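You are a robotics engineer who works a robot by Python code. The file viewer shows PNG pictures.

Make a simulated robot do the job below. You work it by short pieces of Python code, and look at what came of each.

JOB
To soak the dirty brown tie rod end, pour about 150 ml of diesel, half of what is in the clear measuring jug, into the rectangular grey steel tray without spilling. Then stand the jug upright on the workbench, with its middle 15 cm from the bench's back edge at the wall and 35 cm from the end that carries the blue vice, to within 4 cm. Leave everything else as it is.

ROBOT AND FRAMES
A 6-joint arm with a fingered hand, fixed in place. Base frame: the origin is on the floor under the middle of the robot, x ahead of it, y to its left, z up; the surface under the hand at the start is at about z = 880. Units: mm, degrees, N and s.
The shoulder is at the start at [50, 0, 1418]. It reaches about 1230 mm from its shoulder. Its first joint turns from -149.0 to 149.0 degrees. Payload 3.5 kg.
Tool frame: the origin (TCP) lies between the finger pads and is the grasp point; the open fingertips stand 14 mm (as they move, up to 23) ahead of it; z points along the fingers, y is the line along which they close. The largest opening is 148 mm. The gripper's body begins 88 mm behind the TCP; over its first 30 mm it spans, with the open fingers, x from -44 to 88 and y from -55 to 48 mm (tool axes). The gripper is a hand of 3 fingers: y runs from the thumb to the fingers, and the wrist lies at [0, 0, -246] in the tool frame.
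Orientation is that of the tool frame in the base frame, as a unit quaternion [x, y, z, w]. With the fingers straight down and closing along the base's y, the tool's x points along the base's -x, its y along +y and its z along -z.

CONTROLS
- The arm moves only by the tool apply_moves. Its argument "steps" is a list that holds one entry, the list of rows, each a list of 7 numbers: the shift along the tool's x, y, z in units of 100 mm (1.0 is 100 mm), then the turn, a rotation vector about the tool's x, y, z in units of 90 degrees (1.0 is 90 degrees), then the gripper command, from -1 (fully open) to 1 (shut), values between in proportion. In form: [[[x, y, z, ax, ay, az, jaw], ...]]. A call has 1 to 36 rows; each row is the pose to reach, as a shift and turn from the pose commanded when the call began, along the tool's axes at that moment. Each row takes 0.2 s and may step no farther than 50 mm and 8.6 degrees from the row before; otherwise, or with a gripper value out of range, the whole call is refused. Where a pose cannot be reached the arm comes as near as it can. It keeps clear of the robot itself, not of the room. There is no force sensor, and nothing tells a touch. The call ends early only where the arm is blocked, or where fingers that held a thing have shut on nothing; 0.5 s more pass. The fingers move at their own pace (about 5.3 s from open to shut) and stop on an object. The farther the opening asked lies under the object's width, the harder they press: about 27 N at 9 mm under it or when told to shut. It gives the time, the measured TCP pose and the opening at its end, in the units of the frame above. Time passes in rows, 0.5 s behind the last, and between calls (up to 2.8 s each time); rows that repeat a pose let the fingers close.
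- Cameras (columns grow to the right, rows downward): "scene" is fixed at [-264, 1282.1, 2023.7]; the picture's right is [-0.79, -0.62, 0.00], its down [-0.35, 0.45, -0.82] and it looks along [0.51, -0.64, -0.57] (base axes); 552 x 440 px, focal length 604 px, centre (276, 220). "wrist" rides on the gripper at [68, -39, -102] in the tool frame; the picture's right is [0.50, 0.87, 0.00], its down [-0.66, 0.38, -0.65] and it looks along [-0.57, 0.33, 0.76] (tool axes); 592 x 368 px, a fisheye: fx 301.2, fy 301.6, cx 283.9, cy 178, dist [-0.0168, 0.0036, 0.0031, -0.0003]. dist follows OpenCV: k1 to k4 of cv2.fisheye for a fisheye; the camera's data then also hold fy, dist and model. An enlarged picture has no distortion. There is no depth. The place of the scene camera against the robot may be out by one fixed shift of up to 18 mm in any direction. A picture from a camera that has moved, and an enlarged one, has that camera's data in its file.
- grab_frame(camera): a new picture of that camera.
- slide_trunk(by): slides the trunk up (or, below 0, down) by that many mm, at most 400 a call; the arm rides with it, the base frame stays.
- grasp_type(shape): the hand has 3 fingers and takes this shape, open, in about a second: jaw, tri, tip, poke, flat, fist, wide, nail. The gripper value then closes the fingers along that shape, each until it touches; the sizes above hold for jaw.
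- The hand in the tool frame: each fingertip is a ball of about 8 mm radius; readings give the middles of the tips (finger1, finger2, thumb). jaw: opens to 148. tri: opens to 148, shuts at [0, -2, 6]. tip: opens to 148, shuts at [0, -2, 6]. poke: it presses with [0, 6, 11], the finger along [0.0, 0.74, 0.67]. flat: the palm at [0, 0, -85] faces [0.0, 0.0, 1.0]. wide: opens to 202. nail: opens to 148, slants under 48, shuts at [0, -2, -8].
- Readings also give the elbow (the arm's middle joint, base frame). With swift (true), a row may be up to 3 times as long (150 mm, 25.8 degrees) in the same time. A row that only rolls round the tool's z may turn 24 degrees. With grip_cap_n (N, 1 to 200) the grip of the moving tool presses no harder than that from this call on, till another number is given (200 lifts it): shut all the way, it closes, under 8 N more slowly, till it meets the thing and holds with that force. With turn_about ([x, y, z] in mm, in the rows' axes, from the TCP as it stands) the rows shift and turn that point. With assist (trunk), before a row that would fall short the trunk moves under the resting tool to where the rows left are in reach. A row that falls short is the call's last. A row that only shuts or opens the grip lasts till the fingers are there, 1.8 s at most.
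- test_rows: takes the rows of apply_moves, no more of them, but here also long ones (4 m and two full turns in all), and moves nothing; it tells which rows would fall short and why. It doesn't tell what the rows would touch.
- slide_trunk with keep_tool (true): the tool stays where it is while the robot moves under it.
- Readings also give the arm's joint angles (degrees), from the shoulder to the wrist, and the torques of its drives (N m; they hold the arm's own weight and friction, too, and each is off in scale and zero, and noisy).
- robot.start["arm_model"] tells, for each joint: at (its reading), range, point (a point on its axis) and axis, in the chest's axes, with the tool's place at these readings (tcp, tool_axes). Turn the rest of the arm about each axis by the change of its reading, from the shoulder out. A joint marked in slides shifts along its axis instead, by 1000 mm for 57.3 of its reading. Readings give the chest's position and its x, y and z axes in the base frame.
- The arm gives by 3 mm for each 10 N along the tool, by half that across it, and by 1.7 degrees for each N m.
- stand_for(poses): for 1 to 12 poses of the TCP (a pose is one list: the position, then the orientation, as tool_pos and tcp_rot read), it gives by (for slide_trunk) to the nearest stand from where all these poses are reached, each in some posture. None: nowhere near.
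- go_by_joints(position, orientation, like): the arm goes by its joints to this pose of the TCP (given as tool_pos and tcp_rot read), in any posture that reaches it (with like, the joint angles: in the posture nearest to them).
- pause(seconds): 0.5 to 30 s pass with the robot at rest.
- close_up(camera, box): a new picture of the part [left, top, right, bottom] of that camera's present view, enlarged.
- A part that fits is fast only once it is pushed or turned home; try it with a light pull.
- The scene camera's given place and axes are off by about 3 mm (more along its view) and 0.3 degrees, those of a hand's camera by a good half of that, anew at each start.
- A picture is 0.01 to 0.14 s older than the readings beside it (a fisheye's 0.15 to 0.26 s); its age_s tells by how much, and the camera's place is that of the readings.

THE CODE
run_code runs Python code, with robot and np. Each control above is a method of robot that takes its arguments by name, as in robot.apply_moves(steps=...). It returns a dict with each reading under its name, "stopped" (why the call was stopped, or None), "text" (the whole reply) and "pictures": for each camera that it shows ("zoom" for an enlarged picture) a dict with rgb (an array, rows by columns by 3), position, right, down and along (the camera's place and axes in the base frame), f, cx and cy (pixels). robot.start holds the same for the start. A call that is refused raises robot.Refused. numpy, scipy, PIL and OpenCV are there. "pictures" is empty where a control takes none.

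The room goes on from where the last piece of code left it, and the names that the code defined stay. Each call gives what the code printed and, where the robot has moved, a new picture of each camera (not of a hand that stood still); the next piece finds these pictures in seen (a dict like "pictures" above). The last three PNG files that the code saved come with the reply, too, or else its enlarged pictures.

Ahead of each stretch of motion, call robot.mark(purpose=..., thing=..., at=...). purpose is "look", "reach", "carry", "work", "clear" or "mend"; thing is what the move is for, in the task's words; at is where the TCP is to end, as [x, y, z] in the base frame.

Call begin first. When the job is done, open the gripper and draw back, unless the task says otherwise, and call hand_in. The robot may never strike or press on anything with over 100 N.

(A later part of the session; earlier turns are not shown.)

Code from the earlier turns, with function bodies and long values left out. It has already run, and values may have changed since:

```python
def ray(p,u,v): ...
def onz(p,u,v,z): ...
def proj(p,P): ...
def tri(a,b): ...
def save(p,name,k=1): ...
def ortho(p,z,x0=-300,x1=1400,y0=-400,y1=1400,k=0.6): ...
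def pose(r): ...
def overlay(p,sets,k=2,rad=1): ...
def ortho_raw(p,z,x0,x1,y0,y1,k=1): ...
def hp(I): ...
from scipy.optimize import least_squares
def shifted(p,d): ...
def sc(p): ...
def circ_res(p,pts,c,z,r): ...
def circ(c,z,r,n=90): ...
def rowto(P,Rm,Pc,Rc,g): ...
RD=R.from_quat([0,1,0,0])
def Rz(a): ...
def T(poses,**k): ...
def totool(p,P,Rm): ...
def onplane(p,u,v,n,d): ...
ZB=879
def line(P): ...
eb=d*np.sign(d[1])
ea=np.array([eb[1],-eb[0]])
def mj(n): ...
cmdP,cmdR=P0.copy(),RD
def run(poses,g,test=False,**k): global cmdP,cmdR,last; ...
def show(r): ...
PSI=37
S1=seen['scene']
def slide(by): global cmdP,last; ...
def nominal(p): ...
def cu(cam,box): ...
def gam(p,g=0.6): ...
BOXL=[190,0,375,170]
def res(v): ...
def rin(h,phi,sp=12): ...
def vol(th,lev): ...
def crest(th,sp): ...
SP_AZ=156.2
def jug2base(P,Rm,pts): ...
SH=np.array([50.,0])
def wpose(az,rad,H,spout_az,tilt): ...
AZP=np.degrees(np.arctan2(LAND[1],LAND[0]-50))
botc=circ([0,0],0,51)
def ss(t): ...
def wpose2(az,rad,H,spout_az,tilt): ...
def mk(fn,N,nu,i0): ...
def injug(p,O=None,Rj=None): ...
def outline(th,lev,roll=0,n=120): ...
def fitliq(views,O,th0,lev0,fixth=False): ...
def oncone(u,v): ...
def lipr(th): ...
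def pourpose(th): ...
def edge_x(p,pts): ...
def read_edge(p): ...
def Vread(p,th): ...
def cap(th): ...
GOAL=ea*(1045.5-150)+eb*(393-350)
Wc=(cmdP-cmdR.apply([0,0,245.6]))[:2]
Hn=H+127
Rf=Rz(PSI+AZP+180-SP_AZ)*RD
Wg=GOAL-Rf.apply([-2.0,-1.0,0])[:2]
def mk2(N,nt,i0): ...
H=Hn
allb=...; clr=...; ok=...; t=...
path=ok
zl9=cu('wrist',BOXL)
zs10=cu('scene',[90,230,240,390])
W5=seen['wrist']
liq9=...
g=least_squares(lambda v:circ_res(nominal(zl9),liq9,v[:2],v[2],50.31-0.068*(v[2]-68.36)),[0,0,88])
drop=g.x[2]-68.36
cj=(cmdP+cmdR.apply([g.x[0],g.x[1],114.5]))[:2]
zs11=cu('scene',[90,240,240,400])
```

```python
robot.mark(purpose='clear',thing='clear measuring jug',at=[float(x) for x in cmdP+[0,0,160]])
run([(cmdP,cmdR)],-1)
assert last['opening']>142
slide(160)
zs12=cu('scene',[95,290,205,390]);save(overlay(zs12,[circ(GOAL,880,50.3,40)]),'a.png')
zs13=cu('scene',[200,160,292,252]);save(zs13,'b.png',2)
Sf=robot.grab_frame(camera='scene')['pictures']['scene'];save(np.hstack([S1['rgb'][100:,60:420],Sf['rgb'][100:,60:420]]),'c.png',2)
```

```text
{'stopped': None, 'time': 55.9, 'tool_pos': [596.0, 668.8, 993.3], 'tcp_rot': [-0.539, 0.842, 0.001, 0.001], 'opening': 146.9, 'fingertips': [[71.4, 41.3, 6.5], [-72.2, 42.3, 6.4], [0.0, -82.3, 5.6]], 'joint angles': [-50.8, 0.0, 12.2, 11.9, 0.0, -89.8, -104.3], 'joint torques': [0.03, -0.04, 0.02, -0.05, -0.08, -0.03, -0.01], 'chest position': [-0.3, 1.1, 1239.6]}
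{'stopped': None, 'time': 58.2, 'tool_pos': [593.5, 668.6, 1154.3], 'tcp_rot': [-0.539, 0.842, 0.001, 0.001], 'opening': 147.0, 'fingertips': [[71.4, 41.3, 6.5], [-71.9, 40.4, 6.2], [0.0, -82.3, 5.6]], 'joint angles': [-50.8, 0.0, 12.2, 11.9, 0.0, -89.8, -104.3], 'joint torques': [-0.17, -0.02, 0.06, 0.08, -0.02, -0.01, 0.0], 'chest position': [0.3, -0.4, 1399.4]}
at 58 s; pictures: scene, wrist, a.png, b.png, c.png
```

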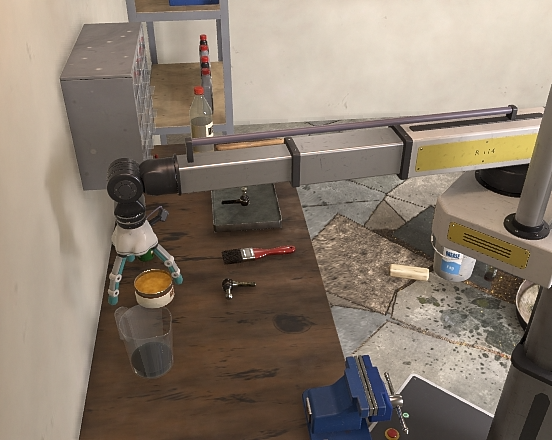

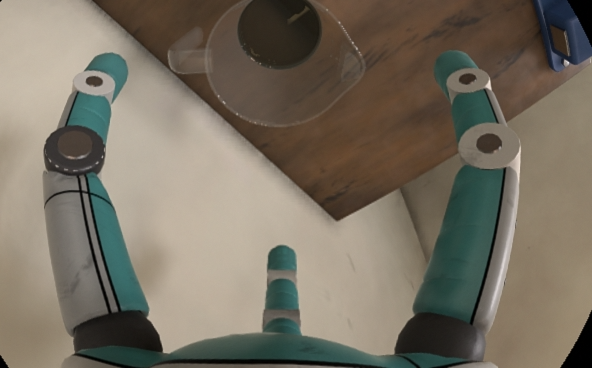

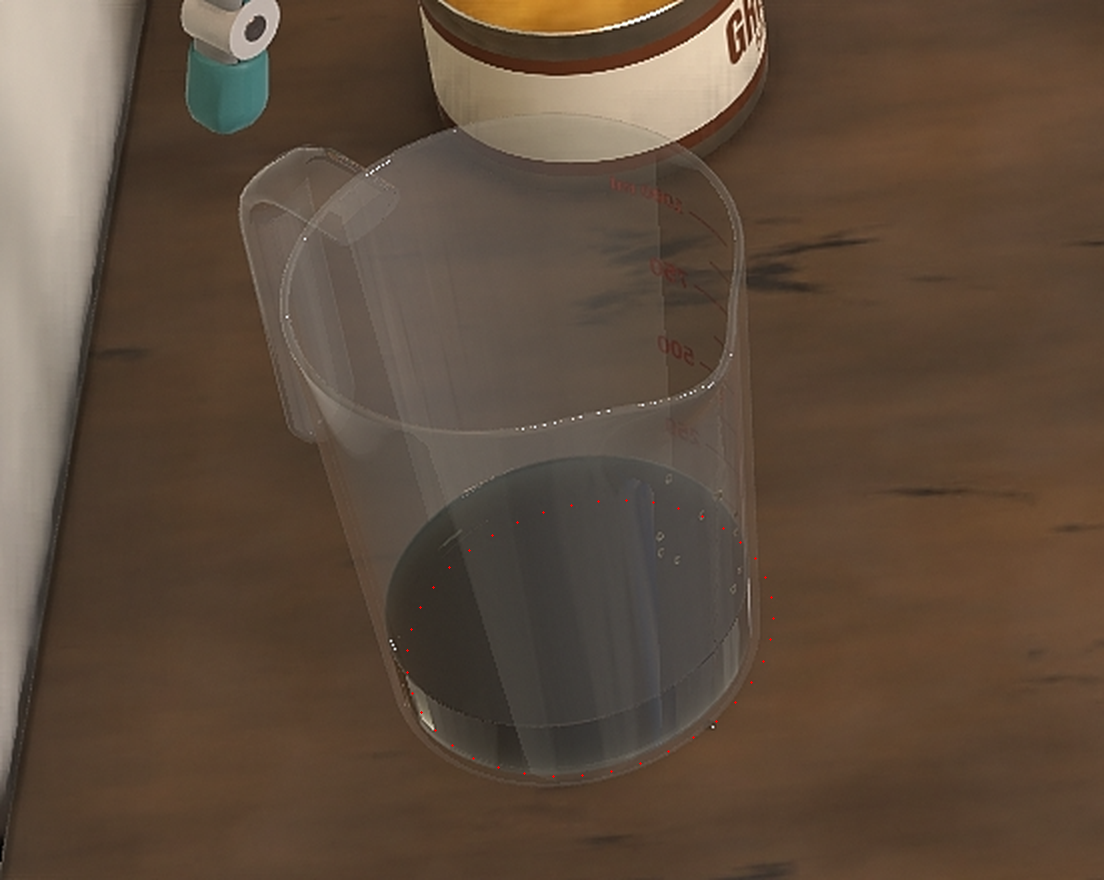

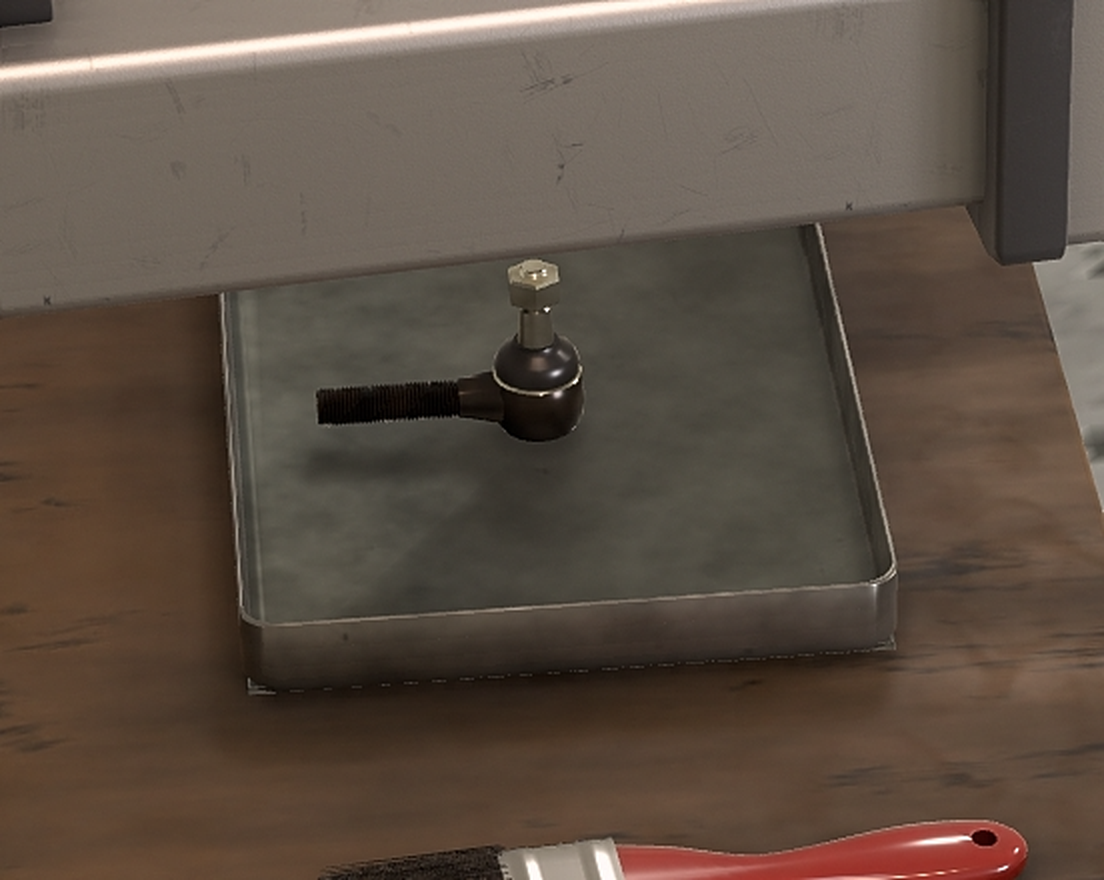

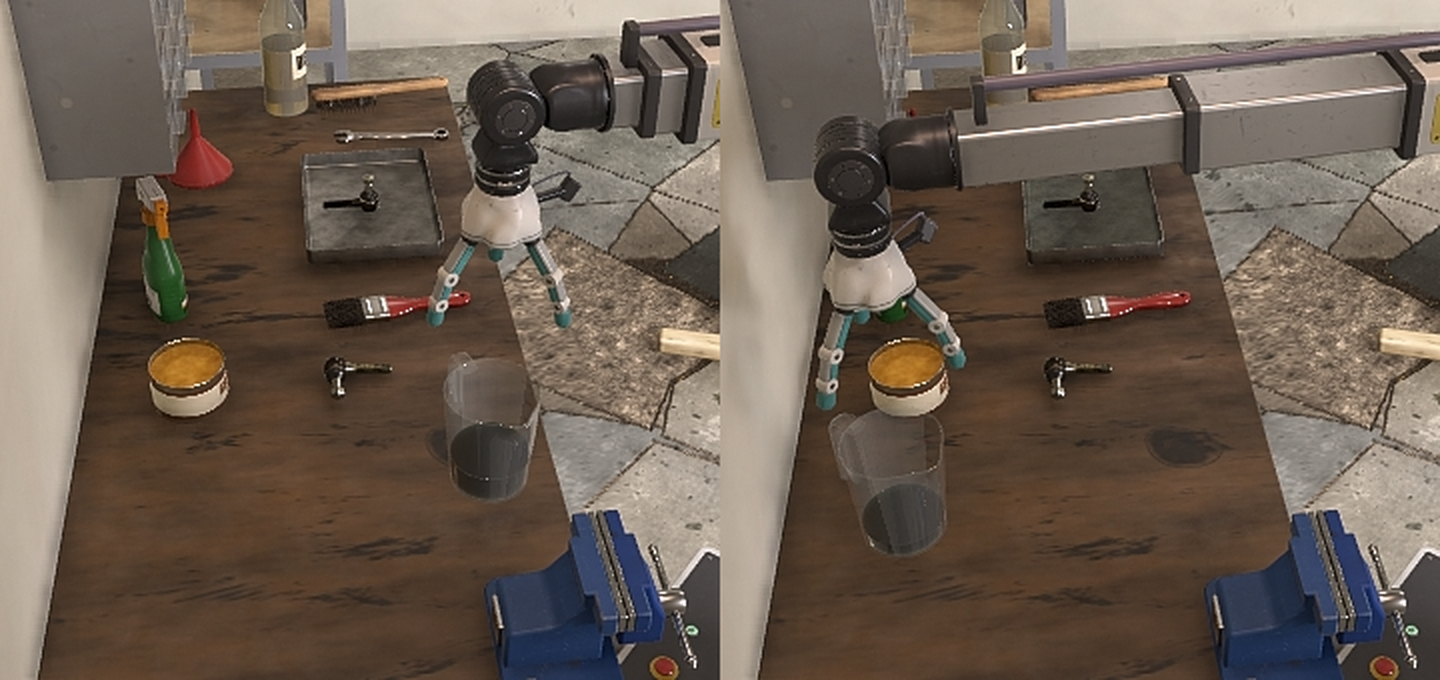

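```python
lq=np.array([[386,615],[405,555],[460,497],[530,465],[600,456],[680,476],[735,530],[749,590],[725,648],[670,695],[600,720],[530,726],[460,712],[405,670]])/2
bt=np.array([[402,705],[430,748],[480,777],[550,787],[630,772],[700,735],[745,683]])/2
f=least_squares(lambda v:circ_res(zs12,lq,v[:2],v[2],50.31-0.068*(922-v[2]))+circ_res(zs12,bt,v[:2],880,50.32),[*GOAL,902])
print(f.x,np.abs(f.fun).max(),'left',vol(0,f.x[2]-880),'from back',1047.5-f.x[:2]@ea,'from end',394.5-f.x[:2]@eb)
```

```text
[596.8  673.46 902.42] 1.695232981449223 left 145.27586859639646 from back 148.8572580255793 from end 348.0095193425583
at 58 s; pictures: none, as the robot has not moved
```

Request:
hand_in()

```text
Handed in.
```

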